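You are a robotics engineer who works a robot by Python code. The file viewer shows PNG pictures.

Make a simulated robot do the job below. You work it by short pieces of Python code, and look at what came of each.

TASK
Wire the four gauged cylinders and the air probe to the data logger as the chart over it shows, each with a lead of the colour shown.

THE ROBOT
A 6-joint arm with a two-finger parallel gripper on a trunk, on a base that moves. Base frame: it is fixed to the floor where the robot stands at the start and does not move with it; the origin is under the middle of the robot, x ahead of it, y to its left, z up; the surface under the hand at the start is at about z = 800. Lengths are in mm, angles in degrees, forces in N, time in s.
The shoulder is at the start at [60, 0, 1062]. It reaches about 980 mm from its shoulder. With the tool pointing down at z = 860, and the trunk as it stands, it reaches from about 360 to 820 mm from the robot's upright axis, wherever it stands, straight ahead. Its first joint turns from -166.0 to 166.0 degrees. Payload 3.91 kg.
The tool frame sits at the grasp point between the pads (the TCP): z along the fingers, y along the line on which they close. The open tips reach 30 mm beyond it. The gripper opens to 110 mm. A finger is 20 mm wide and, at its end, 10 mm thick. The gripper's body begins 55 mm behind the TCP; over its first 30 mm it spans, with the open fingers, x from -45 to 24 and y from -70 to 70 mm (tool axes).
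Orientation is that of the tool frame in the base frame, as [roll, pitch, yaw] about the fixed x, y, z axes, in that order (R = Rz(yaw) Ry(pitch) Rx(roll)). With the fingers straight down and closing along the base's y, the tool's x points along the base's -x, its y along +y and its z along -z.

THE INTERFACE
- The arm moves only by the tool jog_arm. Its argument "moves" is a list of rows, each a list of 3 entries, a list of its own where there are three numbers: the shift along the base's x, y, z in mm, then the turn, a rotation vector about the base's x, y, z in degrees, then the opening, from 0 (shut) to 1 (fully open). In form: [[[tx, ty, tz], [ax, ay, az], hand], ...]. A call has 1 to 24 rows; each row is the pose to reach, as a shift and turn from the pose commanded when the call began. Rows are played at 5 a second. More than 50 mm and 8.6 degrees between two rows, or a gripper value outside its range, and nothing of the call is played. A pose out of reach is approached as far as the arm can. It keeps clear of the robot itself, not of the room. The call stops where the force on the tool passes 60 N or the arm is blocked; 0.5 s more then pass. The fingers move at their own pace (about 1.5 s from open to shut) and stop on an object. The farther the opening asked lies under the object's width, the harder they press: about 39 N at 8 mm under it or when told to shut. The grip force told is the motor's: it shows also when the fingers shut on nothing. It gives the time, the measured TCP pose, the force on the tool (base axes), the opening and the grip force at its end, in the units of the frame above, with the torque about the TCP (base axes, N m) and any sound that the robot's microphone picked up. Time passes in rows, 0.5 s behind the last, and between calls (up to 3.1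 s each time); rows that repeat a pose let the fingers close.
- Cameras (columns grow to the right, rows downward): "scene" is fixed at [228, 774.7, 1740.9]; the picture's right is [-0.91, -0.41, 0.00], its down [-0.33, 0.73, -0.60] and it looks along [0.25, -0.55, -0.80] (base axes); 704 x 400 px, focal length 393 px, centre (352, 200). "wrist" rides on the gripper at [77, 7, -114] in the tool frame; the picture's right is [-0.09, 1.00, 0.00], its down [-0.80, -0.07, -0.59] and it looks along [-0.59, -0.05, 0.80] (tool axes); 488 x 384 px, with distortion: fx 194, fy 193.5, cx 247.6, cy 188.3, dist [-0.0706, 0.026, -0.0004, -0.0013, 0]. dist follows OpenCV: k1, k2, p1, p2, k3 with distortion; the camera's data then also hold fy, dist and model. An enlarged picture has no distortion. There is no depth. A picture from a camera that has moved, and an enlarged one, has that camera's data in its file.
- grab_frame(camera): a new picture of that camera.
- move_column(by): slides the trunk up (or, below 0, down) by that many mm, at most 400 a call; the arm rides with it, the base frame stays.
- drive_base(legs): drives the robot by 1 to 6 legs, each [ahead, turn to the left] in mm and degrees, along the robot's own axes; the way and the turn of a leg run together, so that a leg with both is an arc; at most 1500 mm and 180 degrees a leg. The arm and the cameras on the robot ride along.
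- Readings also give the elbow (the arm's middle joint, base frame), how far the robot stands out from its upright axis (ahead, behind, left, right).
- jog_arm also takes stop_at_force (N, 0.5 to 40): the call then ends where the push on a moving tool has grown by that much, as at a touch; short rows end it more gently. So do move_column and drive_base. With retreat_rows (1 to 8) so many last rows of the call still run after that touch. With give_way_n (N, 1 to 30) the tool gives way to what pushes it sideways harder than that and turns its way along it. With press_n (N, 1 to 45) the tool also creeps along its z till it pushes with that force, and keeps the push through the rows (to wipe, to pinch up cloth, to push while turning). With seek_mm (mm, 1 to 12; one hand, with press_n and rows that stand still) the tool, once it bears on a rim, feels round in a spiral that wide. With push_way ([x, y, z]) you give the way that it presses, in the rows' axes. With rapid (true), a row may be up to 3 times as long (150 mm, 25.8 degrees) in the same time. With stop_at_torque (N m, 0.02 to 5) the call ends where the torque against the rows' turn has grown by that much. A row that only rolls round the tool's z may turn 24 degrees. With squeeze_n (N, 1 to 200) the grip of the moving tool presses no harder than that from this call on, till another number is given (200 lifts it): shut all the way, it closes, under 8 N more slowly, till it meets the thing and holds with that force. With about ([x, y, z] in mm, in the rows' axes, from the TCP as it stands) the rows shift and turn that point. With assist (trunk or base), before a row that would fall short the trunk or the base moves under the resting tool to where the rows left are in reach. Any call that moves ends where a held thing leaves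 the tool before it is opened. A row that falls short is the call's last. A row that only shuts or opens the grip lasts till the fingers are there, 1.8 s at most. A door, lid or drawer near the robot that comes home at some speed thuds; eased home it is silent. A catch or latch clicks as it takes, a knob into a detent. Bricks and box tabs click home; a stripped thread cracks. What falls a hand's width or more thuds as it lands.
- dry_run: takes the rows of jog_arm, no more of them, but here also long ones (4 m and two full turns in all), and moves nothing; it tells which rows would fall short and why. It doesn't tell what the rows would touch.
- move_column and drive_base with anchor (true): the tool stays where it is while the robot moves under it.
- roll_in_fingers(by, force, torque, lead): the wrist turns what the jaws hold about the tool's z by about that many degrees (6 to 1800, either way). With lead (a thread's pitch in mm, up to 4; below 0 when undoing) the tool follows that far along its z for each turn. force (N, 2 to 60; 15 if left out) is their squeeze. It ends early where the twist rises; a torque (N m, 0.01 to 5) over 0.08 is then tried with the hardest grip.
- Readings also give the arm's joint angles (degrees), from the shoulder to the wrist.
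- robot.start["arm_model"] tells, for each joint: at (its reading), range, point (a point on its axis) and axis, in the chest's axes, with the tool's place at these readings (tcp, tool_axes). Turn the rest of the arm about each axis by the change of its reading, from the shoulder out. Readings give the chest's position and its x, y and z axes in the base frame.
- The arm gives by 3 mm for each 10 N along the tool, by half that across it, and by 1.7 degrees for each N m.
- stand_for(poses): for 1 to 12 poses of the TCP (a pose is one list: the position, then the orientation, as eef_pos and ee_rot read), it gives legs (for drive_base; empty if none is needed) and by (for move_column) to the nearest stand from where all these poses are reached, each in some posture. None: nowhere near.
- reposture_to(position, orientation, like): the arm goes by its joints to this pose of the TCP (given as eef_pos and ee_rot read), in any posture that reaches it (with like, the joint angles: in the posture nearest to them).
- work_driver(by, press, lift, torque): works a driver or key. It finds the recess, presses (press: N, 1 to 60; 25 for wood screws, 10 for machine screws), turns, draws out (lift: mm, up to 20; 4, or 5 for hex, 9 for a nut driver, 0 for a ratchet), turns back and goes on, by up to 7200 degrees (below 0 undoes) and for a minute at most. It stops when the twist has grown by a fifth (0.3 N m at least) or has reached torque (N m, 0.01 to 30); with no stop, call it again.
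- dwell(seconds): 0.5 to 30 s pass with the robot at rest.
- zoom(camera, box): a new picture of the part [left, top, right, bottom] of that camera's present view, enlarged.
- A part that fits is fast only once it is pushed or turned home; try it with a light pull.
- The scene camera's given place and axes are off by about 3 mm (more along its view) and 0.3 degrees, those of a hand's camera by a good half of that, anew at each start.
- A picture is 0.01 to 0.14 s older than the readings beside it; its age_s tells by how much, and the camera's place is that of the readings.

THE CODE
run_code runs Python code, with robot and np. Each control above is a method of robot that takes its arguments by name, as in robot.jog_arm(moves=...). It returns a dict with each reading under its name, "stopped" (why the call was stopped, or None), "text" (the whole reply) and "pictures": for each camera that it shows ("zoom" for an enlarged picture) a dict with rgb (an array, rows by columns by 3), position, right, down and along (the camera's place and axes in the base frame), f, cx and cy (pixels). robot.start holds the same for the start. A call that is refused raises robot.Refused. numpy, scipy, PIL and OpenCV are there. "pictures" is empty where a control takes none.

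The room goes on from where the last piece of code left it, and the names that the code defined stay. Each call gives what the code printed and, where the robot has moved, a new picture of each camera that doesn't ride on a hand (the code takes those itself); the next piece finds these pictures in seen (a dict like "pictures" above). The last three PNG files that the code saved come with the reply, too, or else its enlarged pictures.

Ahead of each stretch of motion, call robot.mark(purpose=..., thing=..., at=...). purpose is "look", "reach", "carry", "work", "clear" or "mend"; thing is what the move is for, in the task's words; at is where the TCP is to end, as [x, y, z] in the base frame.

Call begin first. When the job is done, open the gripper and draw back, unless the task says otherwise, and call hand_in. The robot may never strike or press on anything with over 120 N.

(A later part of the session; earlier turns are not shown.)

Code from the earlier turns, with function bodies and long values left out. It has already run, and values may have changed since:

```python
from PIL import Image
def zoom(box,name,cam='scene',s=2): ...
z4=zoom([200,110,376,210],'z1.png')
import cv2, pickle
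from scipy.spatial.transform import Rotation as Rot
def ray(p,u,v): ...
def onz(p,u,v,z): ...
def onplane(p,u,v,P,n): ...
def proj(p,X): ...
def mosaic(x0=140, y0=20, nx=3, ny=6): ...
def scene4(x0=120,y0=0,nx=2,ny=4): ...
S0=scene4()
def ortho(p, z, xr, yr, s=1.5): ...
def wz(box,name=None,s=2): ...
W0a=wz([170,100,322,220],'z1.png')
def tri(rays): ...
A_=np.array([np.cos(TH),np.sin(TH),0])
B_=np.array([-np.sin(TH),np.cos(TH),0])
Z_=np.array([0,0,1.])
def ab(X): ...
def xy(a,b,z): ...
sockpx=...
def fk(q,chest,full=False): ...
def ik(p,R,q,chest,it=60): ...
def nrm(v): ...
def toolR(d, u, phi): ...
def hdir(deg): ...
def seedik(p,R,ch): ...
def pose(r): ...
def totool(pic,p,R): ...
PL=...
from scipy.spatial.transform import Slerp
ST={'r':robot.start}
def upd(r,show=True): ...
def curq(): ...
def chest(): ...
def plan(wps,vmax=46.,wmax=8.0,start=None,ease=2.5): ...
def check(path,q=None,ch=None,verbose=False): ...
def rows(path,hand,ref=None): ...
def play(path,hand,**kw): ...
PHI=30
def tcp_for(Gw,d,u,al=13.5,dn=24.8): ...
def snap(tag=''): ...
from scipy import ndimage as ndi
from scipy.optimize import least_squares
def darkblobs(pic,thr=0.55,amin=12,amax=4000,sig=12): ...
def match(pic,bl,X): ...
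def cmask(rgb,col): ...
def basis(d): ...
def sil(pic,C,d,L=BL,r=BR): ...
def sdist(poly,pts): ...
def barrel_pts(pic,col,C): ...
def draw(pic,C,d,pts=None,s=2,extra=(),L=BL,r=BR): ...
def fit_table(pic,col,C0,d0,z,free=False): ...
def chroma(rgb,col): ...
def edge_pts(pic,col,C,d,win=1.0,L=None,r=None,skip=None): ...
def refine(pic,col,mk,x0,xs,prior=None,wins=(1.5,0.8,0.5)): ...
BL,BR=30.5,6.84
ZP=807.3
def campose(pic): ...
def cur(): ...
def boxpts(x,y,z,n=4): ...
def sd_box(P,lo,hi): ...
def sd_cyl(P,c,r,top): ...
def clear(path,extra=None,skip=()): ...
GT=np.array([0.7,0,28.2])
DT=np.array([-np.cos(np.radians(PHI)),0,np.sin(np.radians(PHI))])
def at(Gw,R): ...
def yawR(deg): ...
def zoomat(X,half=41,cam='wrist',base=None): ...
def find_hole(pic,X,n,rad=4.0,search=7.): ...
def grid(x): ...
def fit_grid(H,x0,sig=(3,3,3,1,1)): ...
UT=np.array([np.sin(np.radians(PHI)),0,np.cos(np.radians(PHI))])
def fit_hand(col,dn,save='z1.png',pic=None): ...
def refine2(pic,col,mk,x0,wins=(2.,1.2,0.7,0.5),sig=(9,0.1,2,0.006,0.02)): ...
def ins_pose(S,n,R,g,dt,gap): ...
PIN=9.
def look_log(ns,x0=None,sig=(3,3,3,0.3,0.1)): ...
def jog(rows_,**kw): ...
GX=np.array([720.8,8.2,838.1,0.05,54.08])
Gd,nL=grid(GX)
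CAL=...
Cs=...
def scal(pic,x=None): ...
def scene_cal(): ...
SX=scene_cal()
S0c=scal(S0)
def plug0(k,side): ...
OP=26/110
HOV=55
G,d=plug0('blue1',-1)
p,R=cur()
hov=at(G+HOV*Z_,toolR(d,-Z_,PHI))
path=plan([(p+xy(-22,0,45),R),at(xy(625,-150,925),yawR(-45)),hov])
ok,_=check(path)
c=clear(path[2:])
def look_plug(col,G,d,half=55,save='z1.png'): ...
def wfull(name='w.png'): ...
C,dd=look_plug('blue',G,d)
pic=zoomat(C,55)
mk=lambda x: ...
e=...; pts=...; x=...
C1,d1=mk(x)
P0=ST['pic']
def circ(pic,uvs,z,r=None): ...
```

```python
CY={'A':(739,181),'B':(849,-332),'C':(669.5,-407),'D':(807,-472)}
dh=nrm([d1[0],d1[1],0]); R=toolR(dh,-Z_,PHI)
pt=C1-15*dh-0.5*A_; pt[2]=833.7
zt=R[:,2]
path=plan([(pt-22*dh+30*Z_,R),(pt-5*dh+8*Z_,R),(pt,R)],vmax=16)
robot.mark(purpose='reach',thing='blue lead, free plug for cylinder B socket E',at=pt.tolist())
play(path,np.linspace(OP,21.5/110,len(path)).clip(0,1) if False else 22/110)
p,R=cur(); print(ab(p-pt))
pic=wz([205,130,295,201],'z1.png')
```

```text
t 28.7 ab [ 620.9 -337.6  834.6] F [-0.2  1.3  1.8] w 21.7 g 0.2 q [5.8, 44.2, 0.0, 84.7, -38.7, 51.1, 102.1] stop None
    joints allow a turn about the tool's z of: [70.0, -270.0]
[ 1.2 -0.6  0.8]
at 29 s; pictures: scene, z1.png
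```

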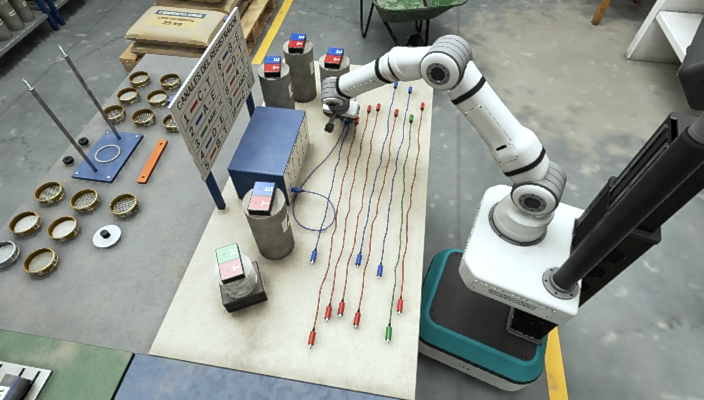

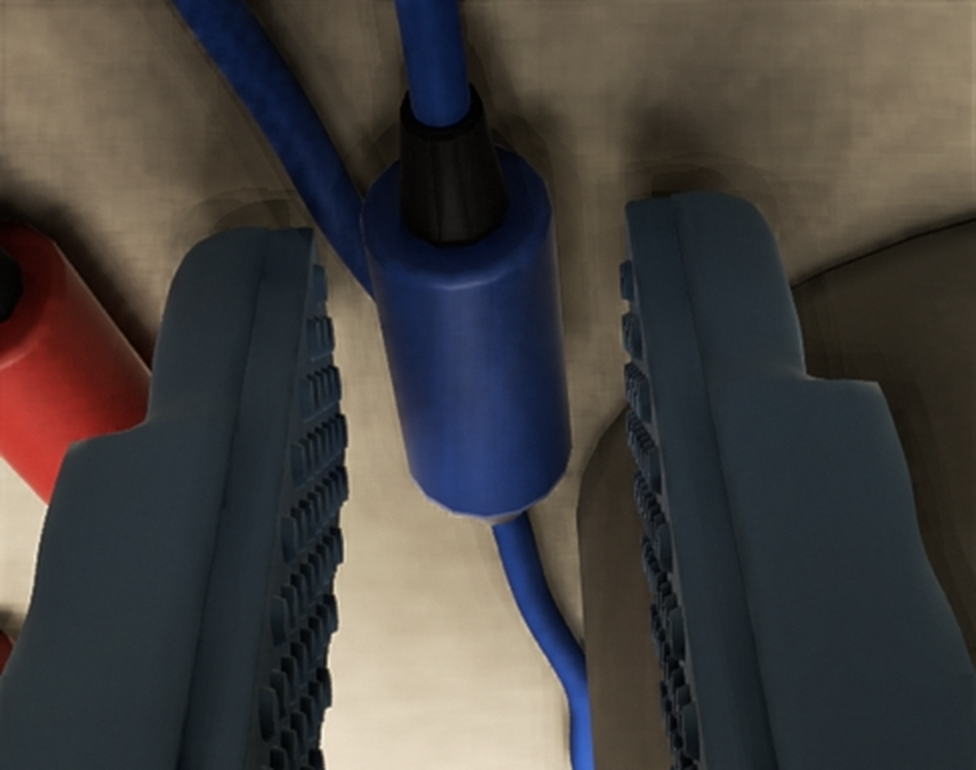

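```python
C0=onz(pic,470/2,335/2,809)
x,pts,e=refine(pic,'blue',mk,[C0[0],C0[1],np.arctan2(d1[1],d1[0]),0.11],[1,1,.05,.05],wins=(2.5,1.5,0.8,0.5)); C2,d2=mk(x); print(ab(C2),np.degrees(x[2:]),e,len(pts))
Image.fromarray(draw(pic,C2,d2,pts)).save('z1.png')
g0=R.T@(C2-p); d0=R.T@d2; print(g0,(g0-GT)@DT,(g0-GT)@UT,np.degrees(np.arcsin(d0@UT)))
g0[1]=0; d0[1]=0; d0=nrm(d0)
cyl={k:onz(scal(pc),u/2,v/2,960 if 'AIRE' in k else 1020) for k,(pc,u,v) in sockpx.items()}
def Rfor(n,u,dt):
    """tool orientation that puts the held plug along n, hand coming from -u"""
    ut=nrm(UT-dt*(UT@dt)); u=nrm(u-n*(u@n))
    return np.stack([n,u,np.cross(n,u)],1)@np.stack([dt,ut,np.cross(dt,ut)],1).T
RB_=Rfor(-Z_,hdir(3),d0)
pre=ins_pose(cyl['B-E'],-Z_,RB_,g0,d0,24)
Rm=Slerp([0,1],Rot.from_matrix([R,RB_]))
path=plan([(p+xy(-5,25,35),R),(xy(640,-290,990),Rm(0.35).as_matrix()),(xy(760,-325,1095),Rm(0.8).as_matrix()),(pre[0]+xy(-12,0,16),RB_),pre])
check(path,verbose=True); clear(path[1:])
```

```text
[ 619.3 -352.2  809.1] [-82.2   6.7] 0.08851158170489626 124
[-0.8 -0.7 29.9] 2.1355385955639017 0.6922413465401414 -6.7477939875533
[ 620.1 -327.9  845.7] [  5.   43.   85.  -38.2  52.2 102.1] 0.0
[ 617.6 -310.8  872.7] [  3.5  39.9  86.1 -37.1  54.5 101.7] 0.0
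[ 622.3 -299.7  910.7] [  3.6  36.6  84.4 -30.7  56.5 100.1] 0.0
[ 626.1 -294.7  932.3] [  4.8  34.5  83.5 -24.   56.2  99.7] 0.0
[ 629.7 -291.7  949.2] [  6.1  32.7  82.9 -17.3  55.3  99.6] 0.0
[ 633.4 -290.1  964.7] [  7.6  31.2  82.6 -10.7  54.1  99.4] 0.0
[ 637.6 -289.6  980.7] [ 9.2 29.8 82.4 -3.8 52.8 99. ] 0.0
[ 643.5 -291.  1000.2] [10.9 28.6 81.6  3.3 51.9 98.2] 0.0
[ 655.2 -294.2 1021.2] [12.4 28.4 79.5 10.3 51.7 98. ] 0.0
[ 671.3 -298.8 1041.8] [13.6 28.9 76.5 16.7 51.7 98.8] 0.0
[ 690.3 -304.3 1060.7] [ 14.5  30.1  73.1  22.7  51.4 100.4] 0.0
[ 711.1 -310.3 1076.8] [ 15.2  31.8  69.6  28.5  50.5 102.4] 0.0
[ 732.7 -316.7 1088.6] [ 15.7  33.7  66.6  34.2  48.7 104.4] 0.0
[ 754.  -323.2 1094.6] [ 15.9  35.7  64.4  40.4  45.8 105.8] 0.0
[ 772.1 -330.  1094.8] [ 16.1  37.3  63.9  47.8  42.  105.3] 0.0
[ 787.1 -338.2 1093.8] [ 16.4  38.8  64.   56.7  38.1 103.1] 0.0
[ 806.2 -348.5 1091.2] [ 16.4  41.3  62.7  66.2  34.7 100.3] 0.0
[ 828.8 -355.1 1080.9] [ 15.8  45.4  57.7  67.5  33.7 101.6] 0.0
[ 834.5 -354.7 1071.8] [ 15.5  46.5  57.   68.   33.3 101.1] 0.0
rows 19 qmin [  3.5  28.4  57.  -38.7  33.3  98. ] qmax [ 16.4  46.5  86.1  68.   56.5 105.8] max step [1.7 4.1 5.  9.5 3.9 2.8] err 0.0
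clear [(22, ('fing', 'chart'), 17), (28, ('fing', 'C'), 0), (32, ('fing', 'B'), 17), (37, ('body', 'C'), 4), (41, ('body', 'logger'), 0)]
at 29 s; pictures: z1.png
```

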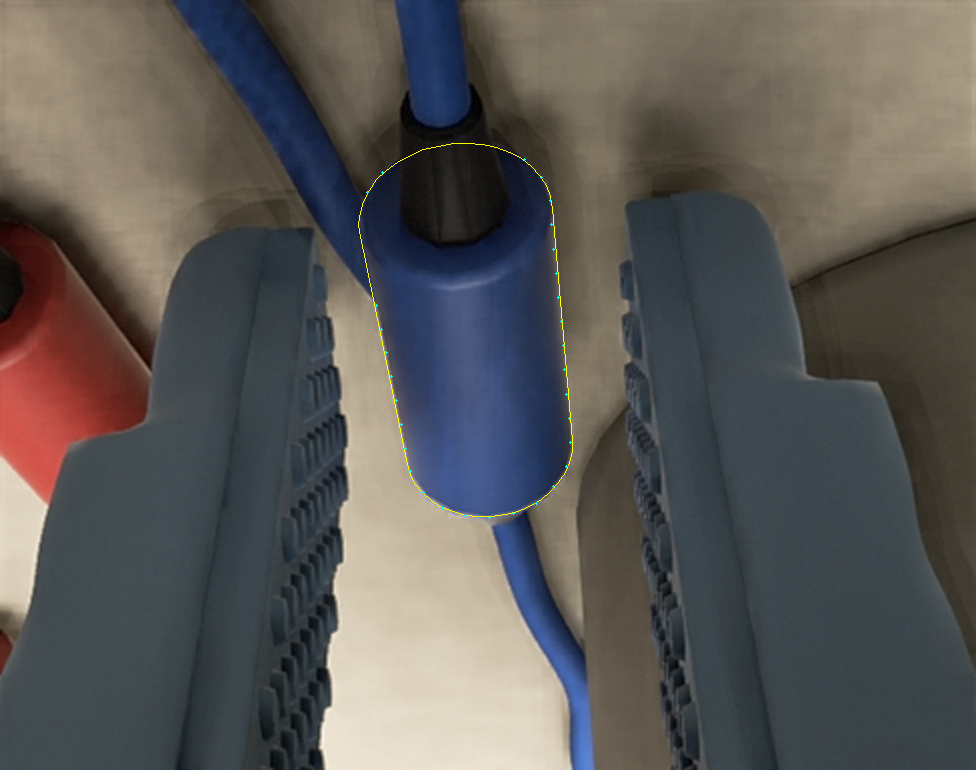

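```python
print([ab(onplane(S0c,*uv,xy(905,0,0),A_)) for uv in((539,326),(340,726),(203,432),(470,30))])
rr=jog([((0,0,0),0)])
wz([205,130,295,201],'z2.png')
if 11.8<rr['width']<13.2:
    robot.mark(purpose='carry',thing='blue lead to cylinder B socket E',at=pre[0].tolist())
    play(path,0)
    wfull(); pic=wz([195,120,305,206],'z1.png')
```

```text
[array([ 905. , -302.3,  970.2]), array([905. , 114.6, 965.4]), array([ 905. ,  114.6, 1204.3]), array([ 905. , -302.8, 1207.4])]
t 29.5 ab [ 620.5 -337.5  834.6] F [-2.6  1.1  3.7] w 12.4 g 39.2 q [5.8, 44.2, 0.0, 84.6, -38.8, 51.2, 102.1] stop None
    mean force: [-1.04, 0.63, 3.34] | joints allow a turn about the tool's z of: [70.0, -270.0]
t 33.8 ab [ 832.1 -352.9 1069.3] F [-0.4  0.1  0.5] w 12.4 g 38.7 q [15.5, 45.7, 0.0, 58.9, 69.5, 32.6, 99.5] stop None
    joints allow a turn about the tool's z of: [70.0, -270.0]
at 34 s; pictures: scene, z2.png, w.png, z1.png
```

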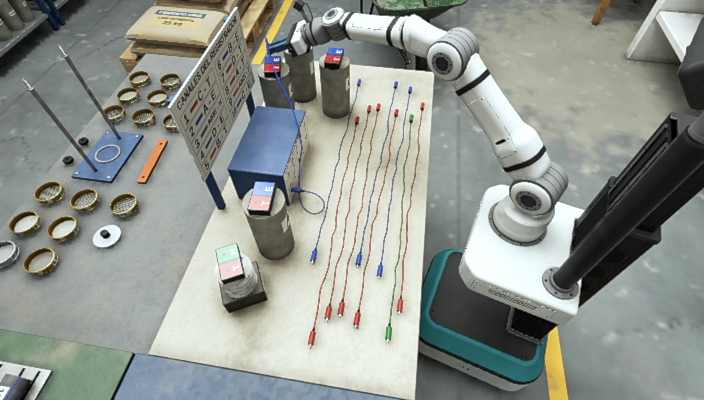

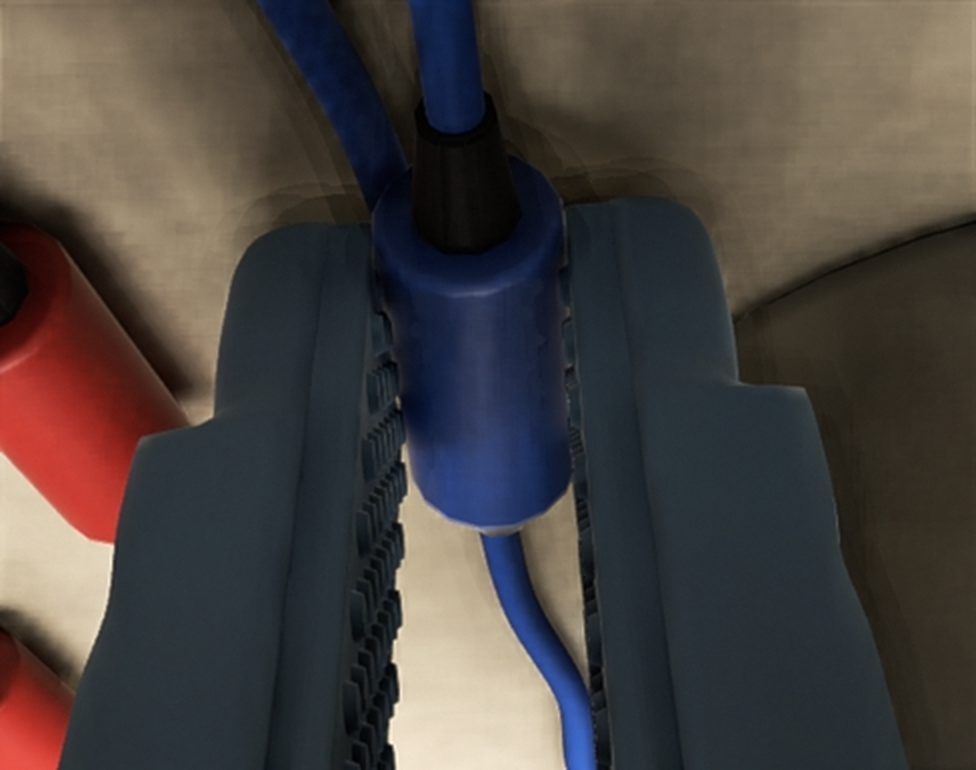

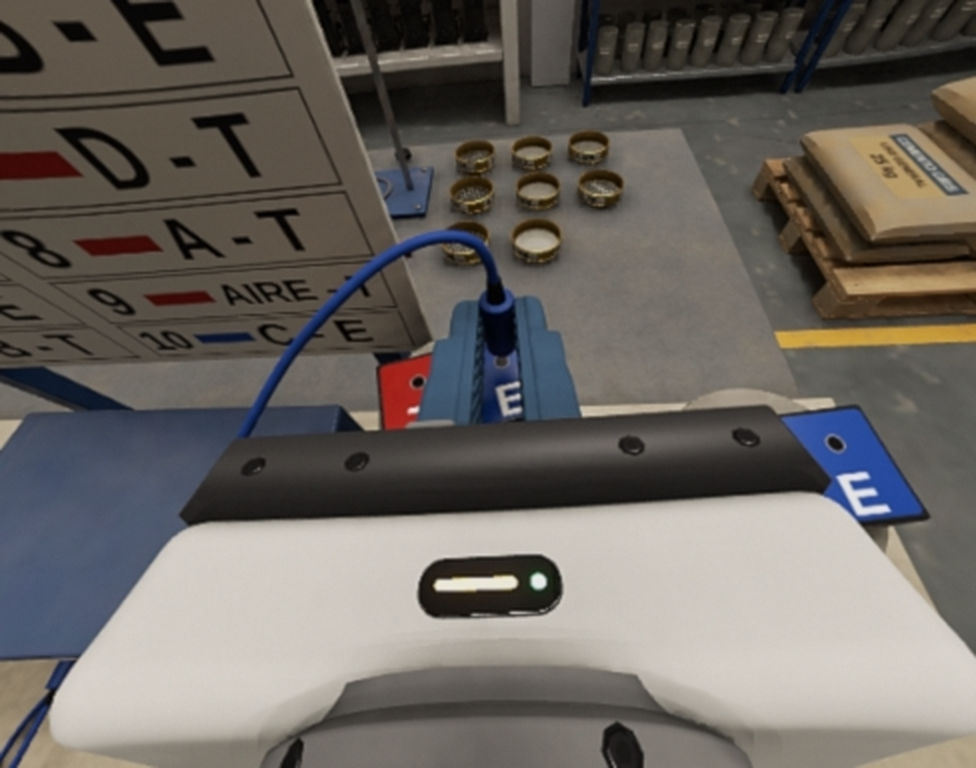

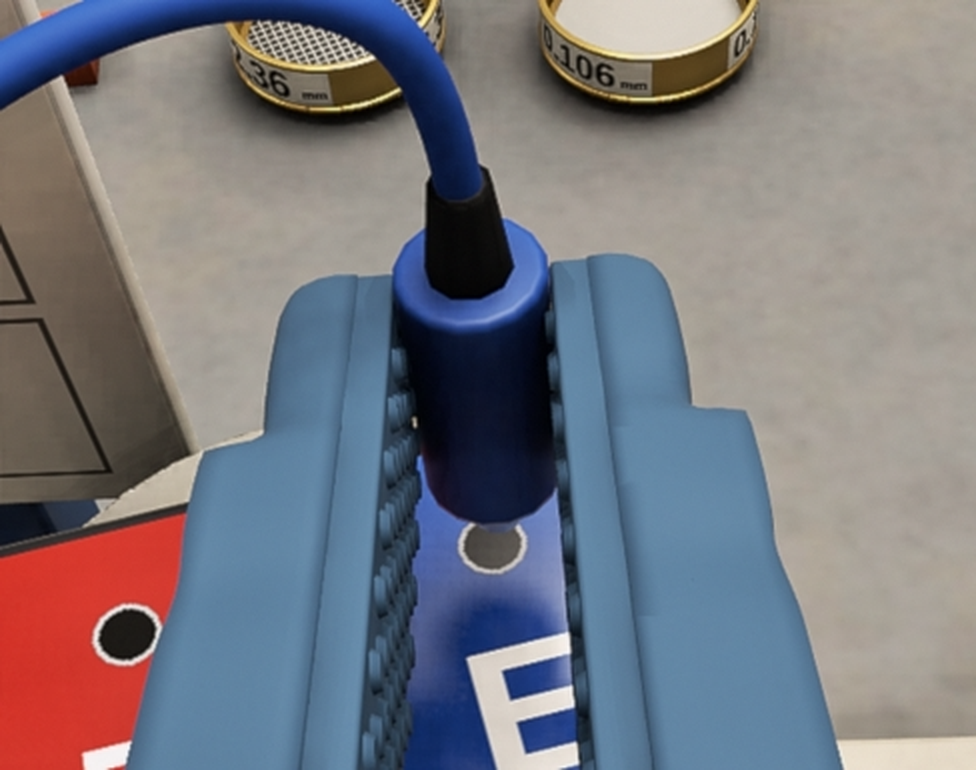

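```python
def find_ring(pic,X,rad=3.65,search=8.,n=Z_):
    e1,e2=basis(n); s=8.; w=int((search+rad+3)*s); g=np.arange(-w,w+1)/s
    U,V=np.meshgrid(g,g); uv=proj(pic,X+U.reshape(-1,1)*e1+V.reshape(-1,1)*e2).astype(np.float32).reshape(*U.shape,2)
    im=cv2.remap(pic['rgb'],uv[...,0],uv[...,1],cv2.INTER_CUBIC,borderMode=cv2.BORDER_REPLICATE).astype(np.float32)
    G_=cv2.GaussianBlur(im.mean(2),(0,0),1.2); Rg=G_-cv2.morphologyEx(G_,cv2.MORPH_OPEN,cv2.getStructuringElement(cv2.MORPH_ELLIPSE,(15,15)))
    k=int((rad+1.5)*s); yy,xx=np.mgrid[-k:k+1,-k:k+1]; rr=np.hypot(xx,yy)/s
    T=(np.abs(rr-rad)<0.3).astype(np.float32); T/=T.sum(); T2=(rr<rad-1.0).astype(np.float32); T-=T2/T2.sum()
    M=cv2.filter2D(np.minimum(Rg,40),-1,T); M[np.hypot(U,V)>search]=-1e9
    j,i=np.unravel_index(M.argmax(),M.shape); c=np.array([i,j],float); r=rad*s
    th=np.linspace(0,2*np.pi,60,endpoint=False)
    for it in range(3):
        o=np.arange(r-0.8*s,r+0.8*s,0.25); Vv=ndi.map_coordinates(Rg,[c[1]+np.outer(np.sin(th),o),c[0]+np.outer(np.cos(th),o)],order=1)
        ii=Vv.argmax(1); ok=Vv.max(1)>max(5,0.3*np.median(Vv.max(1))); E=(c+np.stack([np.cos(th),np.sin(th)],1)*o[ii][:,None])[ok]
        if len(E)<10: break
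        so=least_squares(lambda x:np.linalg.norm(E-x[:2],axis=1)-x[2],[*c,r],loss='cauchy',f_scale=0.8); c=so.x[:2]; r=so.x[2]
    inl=np.sum(np.abs(so.fun)<1.8)/60 if len(E)>=10 else 0
    P=X+(c[0]-w)/s*e1+(c[1]-w)/s*e2; im=np.ascontiguousarray(im.clip(0,255).astype(np.uint8))
    cv2.drawMarker(im,(int(round(c[0])),int(round(c[1]))),(255,0,255),cv2.MARKER_CROSS,10,1)
    return dict(P=P,r=r/s,inl=inl,con=float(M.max()),ray=(np.array(pic['position']),nrm(P-pic['position'])),im=im)
SR={}
for k,(pc,u,v) in sockpx.items(): SR[k]=ray(scal(pc),u/2-0.25,v/2-0.25)
HS={}
for k in ('B-E','B-T','D-E'):
    h=find_ring(zoomat(cyl[k]),cyl[k]); HS[k]=h; X,e=tri([h['ray'],SR[k]]); print(k,ab(h['P']),round(h['r'],2),round(h['inl'],2),round(h['con']),'tri',ab(X),e)
print('spacing',np.linalg.norm(HS['B-E']['P']-HS['B-T']['P']),'cam',ab(h['ray'][0]))
Image.fromarray(np.hstack([h['im'] for h in HS.values()])).save('z2.png')
def edge_pts_any(pic,C,d,win):
    F=cv2.GaussianBlur(np.sqrt(pic['rgb'].astype(np.float32)+4)*16,(0,0),1.0); poly=sil(pic,C,d,BL,BR); ppm=pic['f']/((C-pic['position'])@pic['along'])
    P=np.vstack([poly,poly[:1]]); sl=np.r_[0,np.cumsum(np.linalg.norm(np.diff(P,axis=0),axis=1))]
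    t=np.linspace(0,sl[-1],200,endpoint=False); f=lambda t:np.stack([np.interp(t%sl[-1],sl,P[:,0]),np.interp(t%sl[-1],sl,P[:,1])],1)
    Q=f(t); T=f(t+2)-f(t-2); N=np.stack([T[:,1],-T[:,0]],1); N/=np.linalg.norm(N,axis=1)[:,None]
    if np.mean(np.sum((Q-Q.mean(0))*N,1))<0: N=-N
    o=np.arange(-win*ppm-1,win*ppm+1.01,0.25); X=Q[:,None]+o[None,:,None]*N[:,None]
    V=np.stack([ndi.map_coordinates(F[...,c],[X[...,1],X[...,0]],order=1,mode='nearest') for c in range(3)],-1); D=np.linalg.norm(V[:,:-8]-V[:,8:],axis=2)
    i=D.argmax(1); g=D.max(1); ok=(g>10)&(i>0)&(i<D.shape[1]-1); pts=Q+(o[4:-4][i])[:,None]*N
    ok&=sdist(sil(pic,C-d*(BL/2+15),d,30,4.3),pts)>0
    ok&=sdist(sil(pic,C+d*(BL/2+7),d,6,2.6),pts)>0
    ax=nrm(proj(pic,C+d)[0]-proj(pic,C)[0]); ok&=np.abs(N@ax)>0.25      # the two ends only
    return pts[ok]
def fit_hand(g0,d0,save='z1.png',pic=None,sig=(3,0.15,1,0.03,0.02)):
    pic=pic or wz([205,130,295,201]); T=totool(pic,*cur()); ut=nrm(UT-d0*(UT@d0))
    mk=lambda x:(g0+x[0]*d0+x[1]*ut+np.array([0,x[2],0]),nrm(d0+x[3]*ut+np.array([0,x[4],0])))
    best=None
    for a0 in (-3,0,3):
        x=np.array([a0,0,0,0,0.])
        for w in (1.2,0.8,0.5,0.4):
            pts=edge_pts_any(T,*mk(x),w); ppm=T['f']/165
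            def f(y):
                e=sdist(sil(T,*mk(y),BL,BR),pts)/ppm/0.15; return np.r_[np.sign(e)*np.sqrt(np.log1p(e*e)),y/np.array(sig)]
            x=least_squares(f,x,x_scale=[1,1,1,.05,.05]).x
        sc=np.sum(np.abs(sdist(sil(T,*mk(x),BL,BR),pts))<1.0)
        if best is None or sc>best[0]: best=(sc,x,pts)
    sc,x,pts=best
    print('in hand: along %.2f down %.2f y %.2f pitch %.1f yaw %.1f'%(x[0],x[1],x[2],np.degrees(x[3]),np.degrees(x[4])),'n',sc,len(pts))
    g,dt=mk(x)
    if save: Image.fromarray(draw(T,g,dt,pts,L=BL,r=BR,extra=[g+dt*(BL/2+PIN)])).save(save)
    return g,dt
sil.__defaults__=(BL,BR); draw.__defaults__=(None,2,(),BL,BR)
g,dt=fit_hand(g0-0.5*UT,d0)
z=zoom([245,20,325,75],'z3.png')
```

```text
B-E [ 863.3 -352.  1020. ] 3.66 0.78 28 tri [ 861.7 -352.1 1021.2] [0.6, 0.6]
B-T [ 852.7 -310.4 1020. ] 3.66 1.0 38 tri [ 851.4 -310.9 1021.3] [0.5, 0.5]
D-E [ 815.8 -497.4 1020. ] 3.68 1.0 39 tri [ 815.7 -497.5 1019.9] [0.2, 0.2]
spacing 42.926650359213205 cam [ 758.7 -363.6 1184.8]
in hand: along 0.36 down -0.01 y -0.16 pitch -1.8 yaw 0.1 n 49 51
z3.png {'f': 2858.2, 'cx': 839.3, 'cy': 1309.1} (400, 704, 3)
at 34 s; pictures: z2.png, z1.png, z3.png
```

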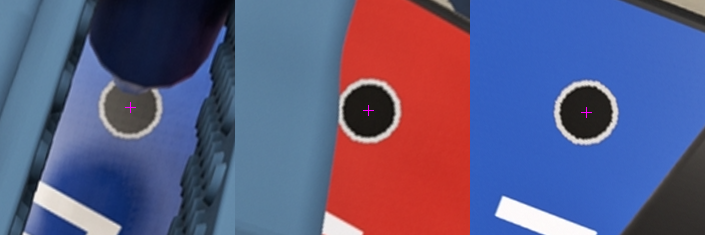

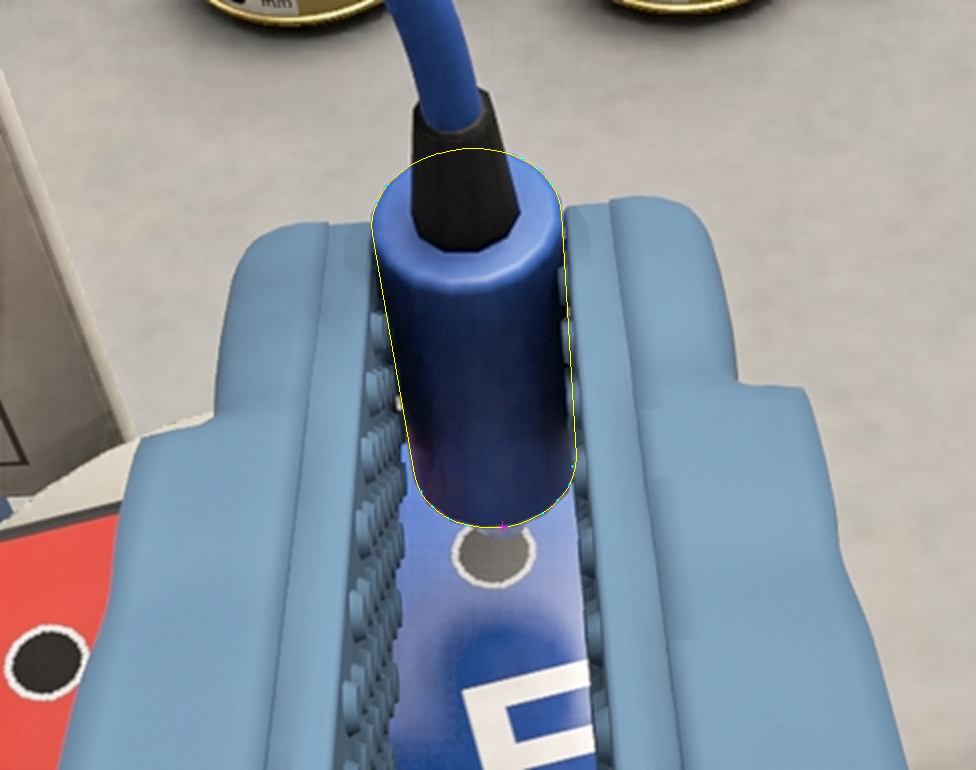

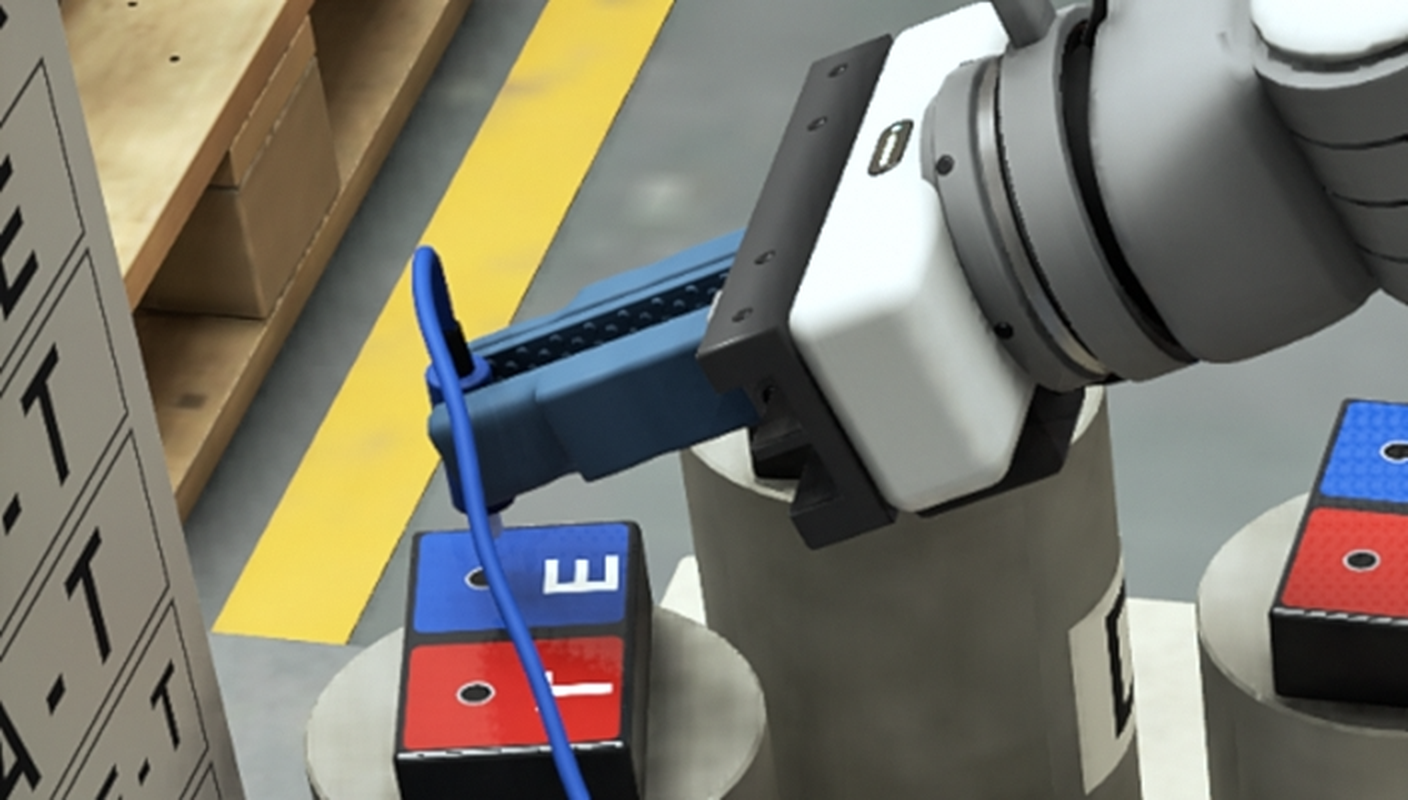

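```python
z=scal(robot.zoom(camera='scene',box=[258,44,293,64])['pictures']['zoom'])
z=scal(robot.zoom(camera='scene',box=[250,42,303,72])['pictures']['zoom'])
p,R=cur(); ims=[]
hT=find_ring(z,cyl['B-T']); print(hT['inl'],hT['r'])
for zz in (1020,1022,1024):
    S={k:(h['ray'][0]+h['ray'][1]*(zz-h['ray'][0][2])/h['ray'][1][2]) for k,h in HS.items()}
    off=proj(z,hT['P'])[0]-proj(z,S['B-T'])[0]; z2=dict(z,cx=z['cx']+off[0],cy=z['cy']+off[1])
    Cw=p+R@g; dw=R@dt
    im=draw(z2,Cw,dw,extra=[S['B-E'],Cw+dw*(BL/2+PIN)],s=3)
    u,v=(proj(z2,Cw)[0]*3).astype(int); ims.append(im[max(v-220,0):v+400,max(u-220,0):u+240])
    print(zz,'pin-socket',ab(Cw+dw*(BL/2+PIN)-S['B-E']),np.linalg.norm(S['B-E']-S['B-T']).round(2))
m=min(i.shape[0] for i in ims); Image.fromarray(np.hstack([i[:m] for i in ims])).save('z1.png')
```

```text
1.0 3.6749326954096846
1020 pin-socket [-4.8 -1.6 11.8] 42.93
1022 pin-socket [-3.5 -1.4  9.8] 42.41
1024 pin-socket [-2.2 -1.3  7.8] 41.88
at 34 s; pictures: z1.png
```

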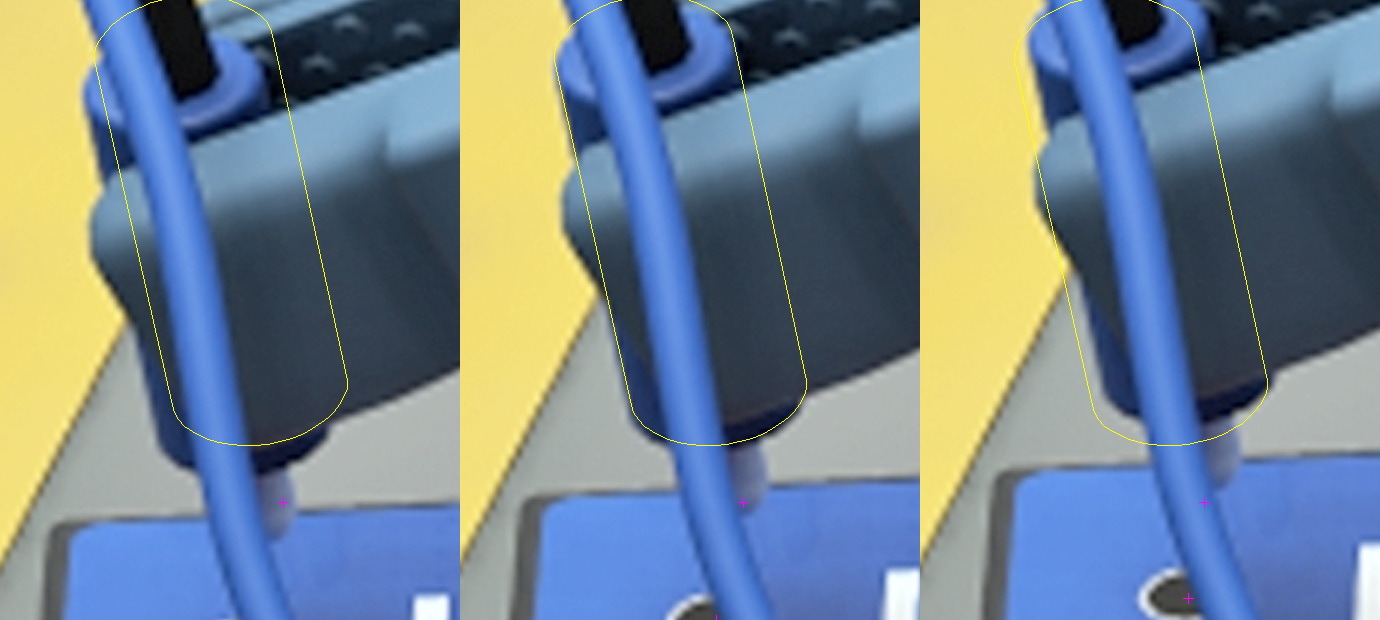

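```python
PIN=9.6
def onray(h,z): return h['ray'][0]+h['ray'][1]*(z-h['ray'][0][2])/h['ray'][1][2]
def press(S,n,R,g,dt,thing,over=6.3,fmax=27):
    p,Rc=cur(); home=ins_pose(S,n,R,g,dt,0)[0]; gap=(home-p)@n; lat=home-p-gap*n
    print('gap %.1f lat'%gap,ab(lat),'turn',np.degrees(Rot.from_matrix(R@Rc.T).as_rotvec()))
    sl=Slerp([0,1],Rot.from_matrix([Rc,R])); path=[]
    k=max(2,int(np.ceil((gap-PIN-4)/4)))
    for i in range(1,k+1):
        f=min(1,i/max(k-0.5,1)); f=f*(2-f); path.append((home-(gap+(PIN+4-gap)*i/k)*n-(1-f)*lat,sl(f).as_matrix()))
    for x in np.linspace(PIN+4,-over,11)[1:]: path.append((home-x*n,R))
    robot.mark(purpose='work',thing=thing,at=home.tolist())
    rr=play(path,0,stop_at_force=fmax); print('at',ab(cur()[0]-home))
    return rr
def pull(rr,n,thing,extra=1.4,k=0.34):
    F=-np.array(rr['contact_force'])@n; back=F*k+extra
    robot.mark(purpose='work',thing='light pull on '+thing,at=cur()[0].tolist())
    r2=jog([(-0.6*back*n,0),(-back*n,0)]); print('pull force %.1f'%(np.array(r2['contact_force'])@n)); return r2
dt=nrm(dt+0.3*(d0-dt))
S=onray(HS['B-E'],1022.1); Rg=Rfor(-Z_,hdir(3),dt)
rr=press(S,-Z_,Rg,g,dt,'press blue plug into cylinder B socket E')
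g2,dt2=fit_hand(g,dt)
z=zoom([245,30,325,75],'z3.png')
```

```text
gap 19.3 lat [2.4 1.1 0. ] turn [ 0.4 -1.2  0.4]
t 36.5 ab [ 833.5 -352.2 1052.5] F [-0.8  3.7 12.8] w 12.4 g 39.2 q [15.7, 46.8, 0.0, 60.6, 77.9, 32.5, 90.7] stop None
    joints allow a turn about the tool's z of: [80.0, -260.0]
at [ 0.2 -0.8  4.1]
in hand: along 0.18 down -0.01 y -0.05 pitch -1.8 yaw -0.3 n 44 49
z3.png {'f': 3458.4, 'cx': 941.6, 'cy': 1498.0} (400, 704, 3)
at 37 s; pictures: scene, z1.png, z3.png
```

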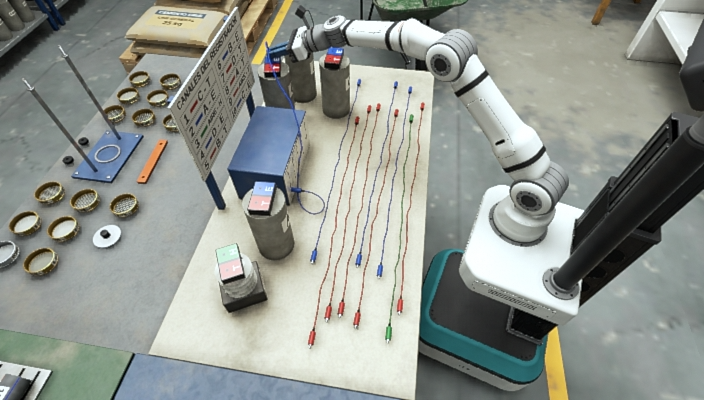

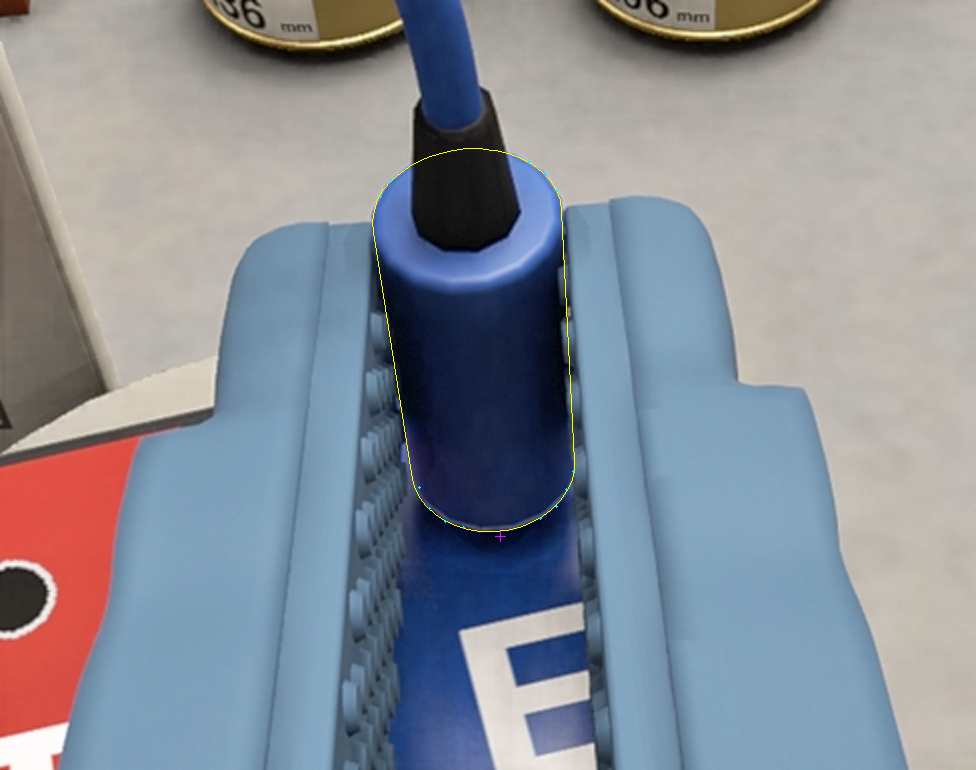

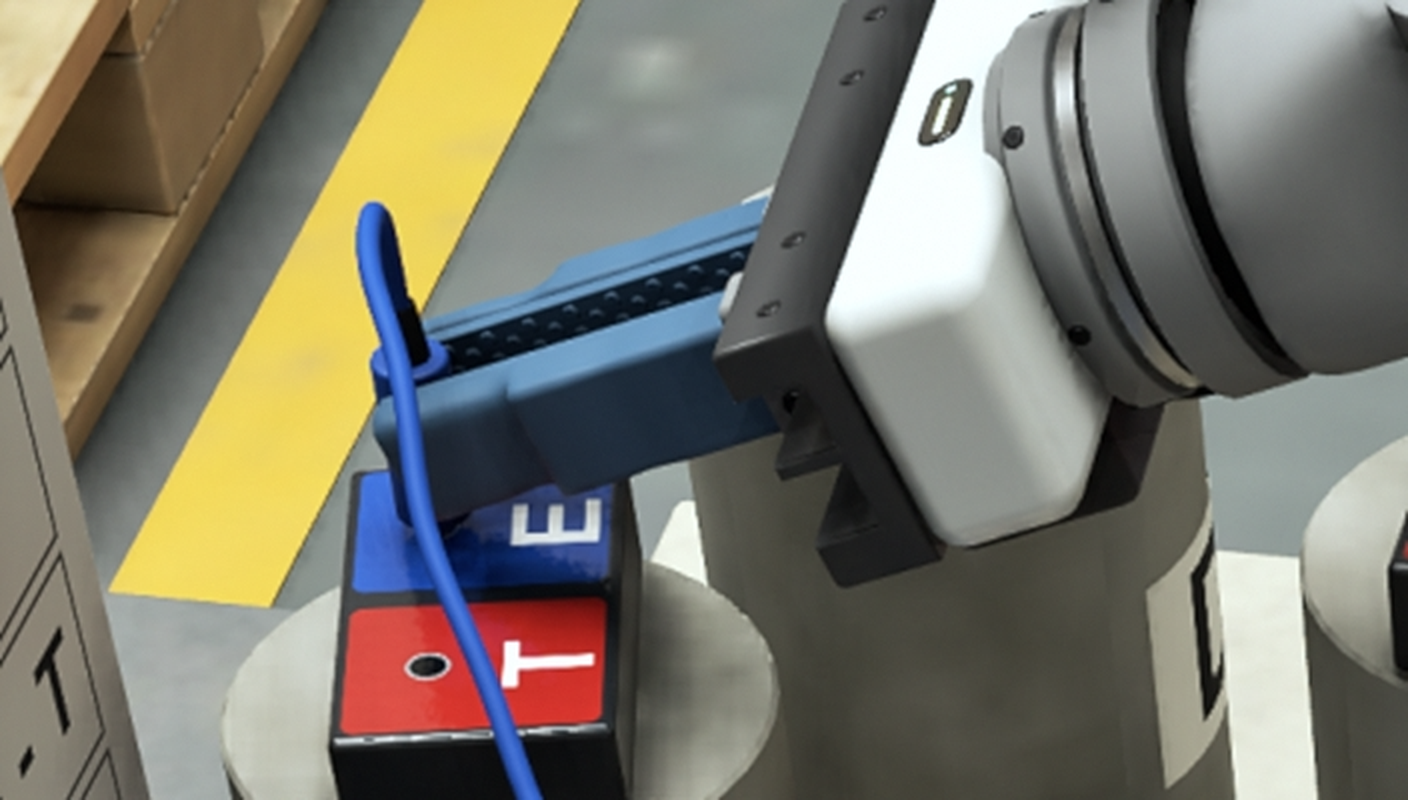

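```python
rr=jog([(-Z_*x+B_*min(1.5,x*0.4),0) for x in (2,4,6,8,10)],stop_at_force=14)
print(ab(cur()[0]-ins_pose(S,-Z_,Rg,g,dt,0)[0]),rr['wrist_torque'],rr['chest position'])
z=zoom([245,30,325,75],'z3.png')
```

```text
t 38.0 ab [ 833.1 -352.1 1048.4] F [ 3.5 -0.8 20.3] w 12.4 g 38.6 q [15.6, 46.9, 0.0, 61.6, 80.6, 31.9, 87.7] stop None
    joints allow a turn about the tool's z of: [80.0, -260.0] | heard: snap
[-1.6 -0.1 -1.7] [0.16, -0.51, 0.02] [-0.9, 0.5, 955.1]
z3.png {'f': 3458.4, 'cx': 941.6, 'cy': 1498.0} (400, 704, 3)
at 38 s; pictures: scene, z3.png
```

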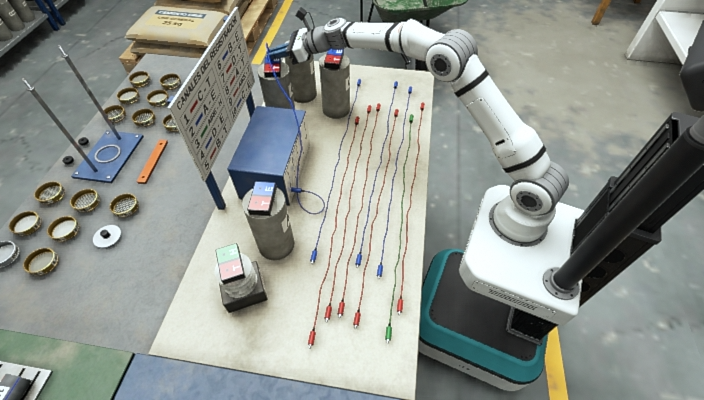

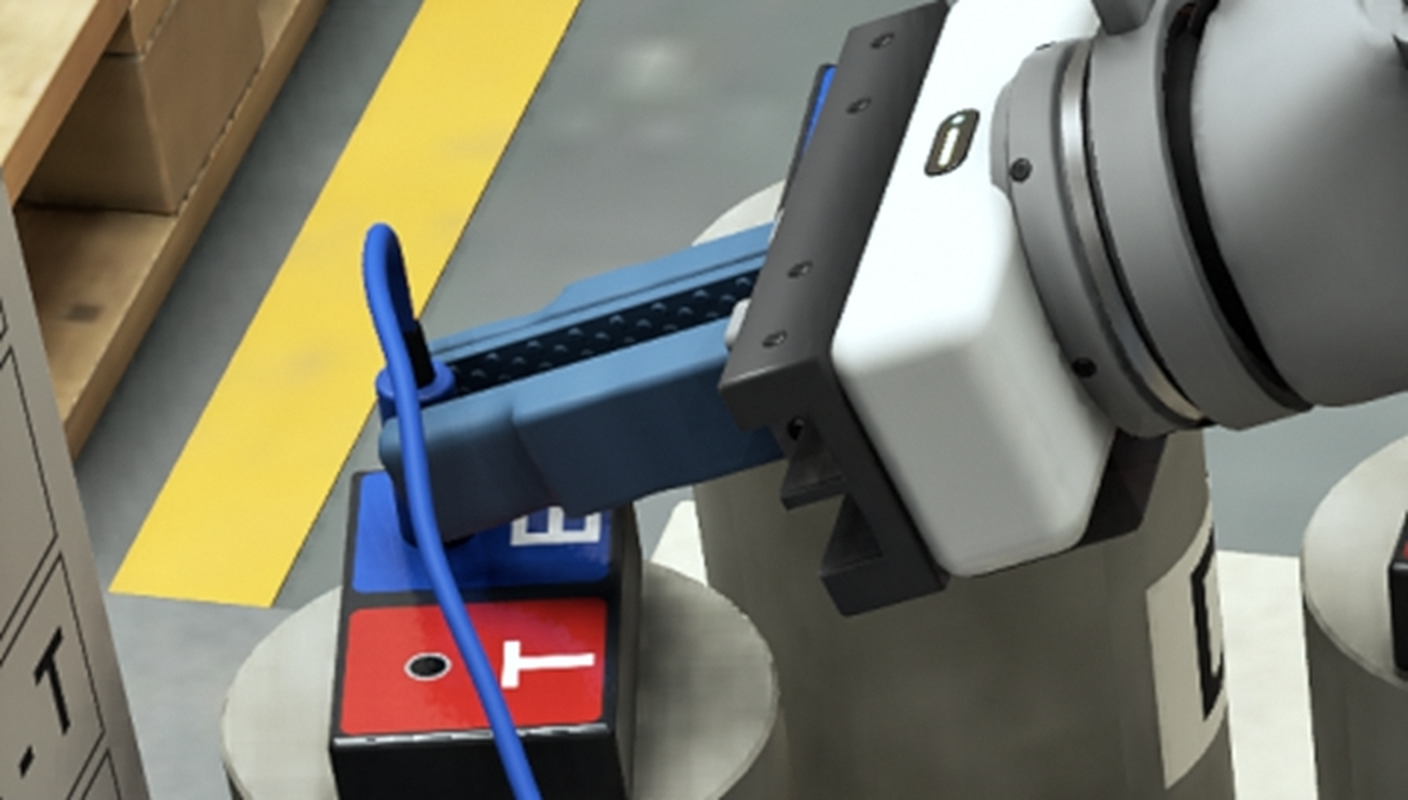

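```python
r2=pull(rr,-Z_,'the plug in cylinder B socket E',extra=2.5,k=0.74)
def sl(R1,R2,f): return Slerp([0,1],Rot.from_matrix([R1,R2]))(f).as_matrix()
if np.array(r2['contact_force'])[2]<-1:
    G,d=plug0('red1',-1); p,R=cur(); hov=at(G+HOV*Z_,toolR(d,-Z_,PHI)); print(ab(G))
    back=p-45*R[:,2]
    path=plan([(back,R),(xy(690,-320,1075),sl(R,hov[1],0.35)),(xy(590,-318,965),sl(R,hov[1],0.8)),hov])
    ok,_=check(path); c=clear(path[2:])
    if ok and c>10:
        robot.mark(purpose='clear',thing='plug in cylinder B socket E',at=back.tolist())
        jog([((0,0,0),OP)])
        robot.mark(purpose='reach',thing='red lead, plug for cylinder D socket T',at=at(G,hov[1])[0].tolist())
        play(path,OP); wfull(); C,dd=look_plug('red',G,d)
        zoom([235,40,375,240],'z3.png')
```

```text
t 38.6 ab [ 834.7 -352.6 1050.7] F [-1.5  2.5 -3.3] w 12.4 g 39.2 q [15.5, 46.8, 0.0, 60.3, 75.1, 32.5, 93.4] stop None
    joints allow a turn about the tool's z of: [80.0, -260.0]
pull force 3.3
[ 581.  -356.2  807.3]
rows 19 qmin [  8.4  24.4  60.3 -40.1  32.5  83.7] qmax [19.2 46.8 95.9 79.5 52.5 93.4] max step [1.4 5.1 6.9 9.5 3.  4.3] err 0.0
clear [(25, ('fing', 'C'), 8), (32, ('body', 'C'), 16), (39, ('fing', 'B'), 0), (40, ('box', 'C'), 0), (67, ('fing', 'D'), 0)]
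t 40.0 ab [ 834.4 -353.5 1051. ] F [1.  0.  0.3] w 25.5 g 0.1 q [15.6, 46.7, 0.0, 60.2, 74.8, 32.6, 93.7] stop None
    mean force: [-0.11, 0.62, -0.78] | joints allow a turn about the tool's z of: [80.0, -260.0]
t 44.2 ab [ 579.  -338.8  888.2] F [1.  0.8 0.1] w 25.5 g 0.0 q [8.3, 32.8, 0.0, 96.3, -39.8, 43.4, 90.8] stop None
    joints allow a turn about the tool's z of: [80.0, -260.0]
plug [ 583.2 -352.1  807.3] moved [2.1 4.1 0. ] dir -89.0 e 0.145 141
z3.png {'f': 786.0, 'cx': 446.0, 'cy': 320.0} (400, 704, 3)
at 44 s; pictures: scene, w.png, z1.png, z3.png
```

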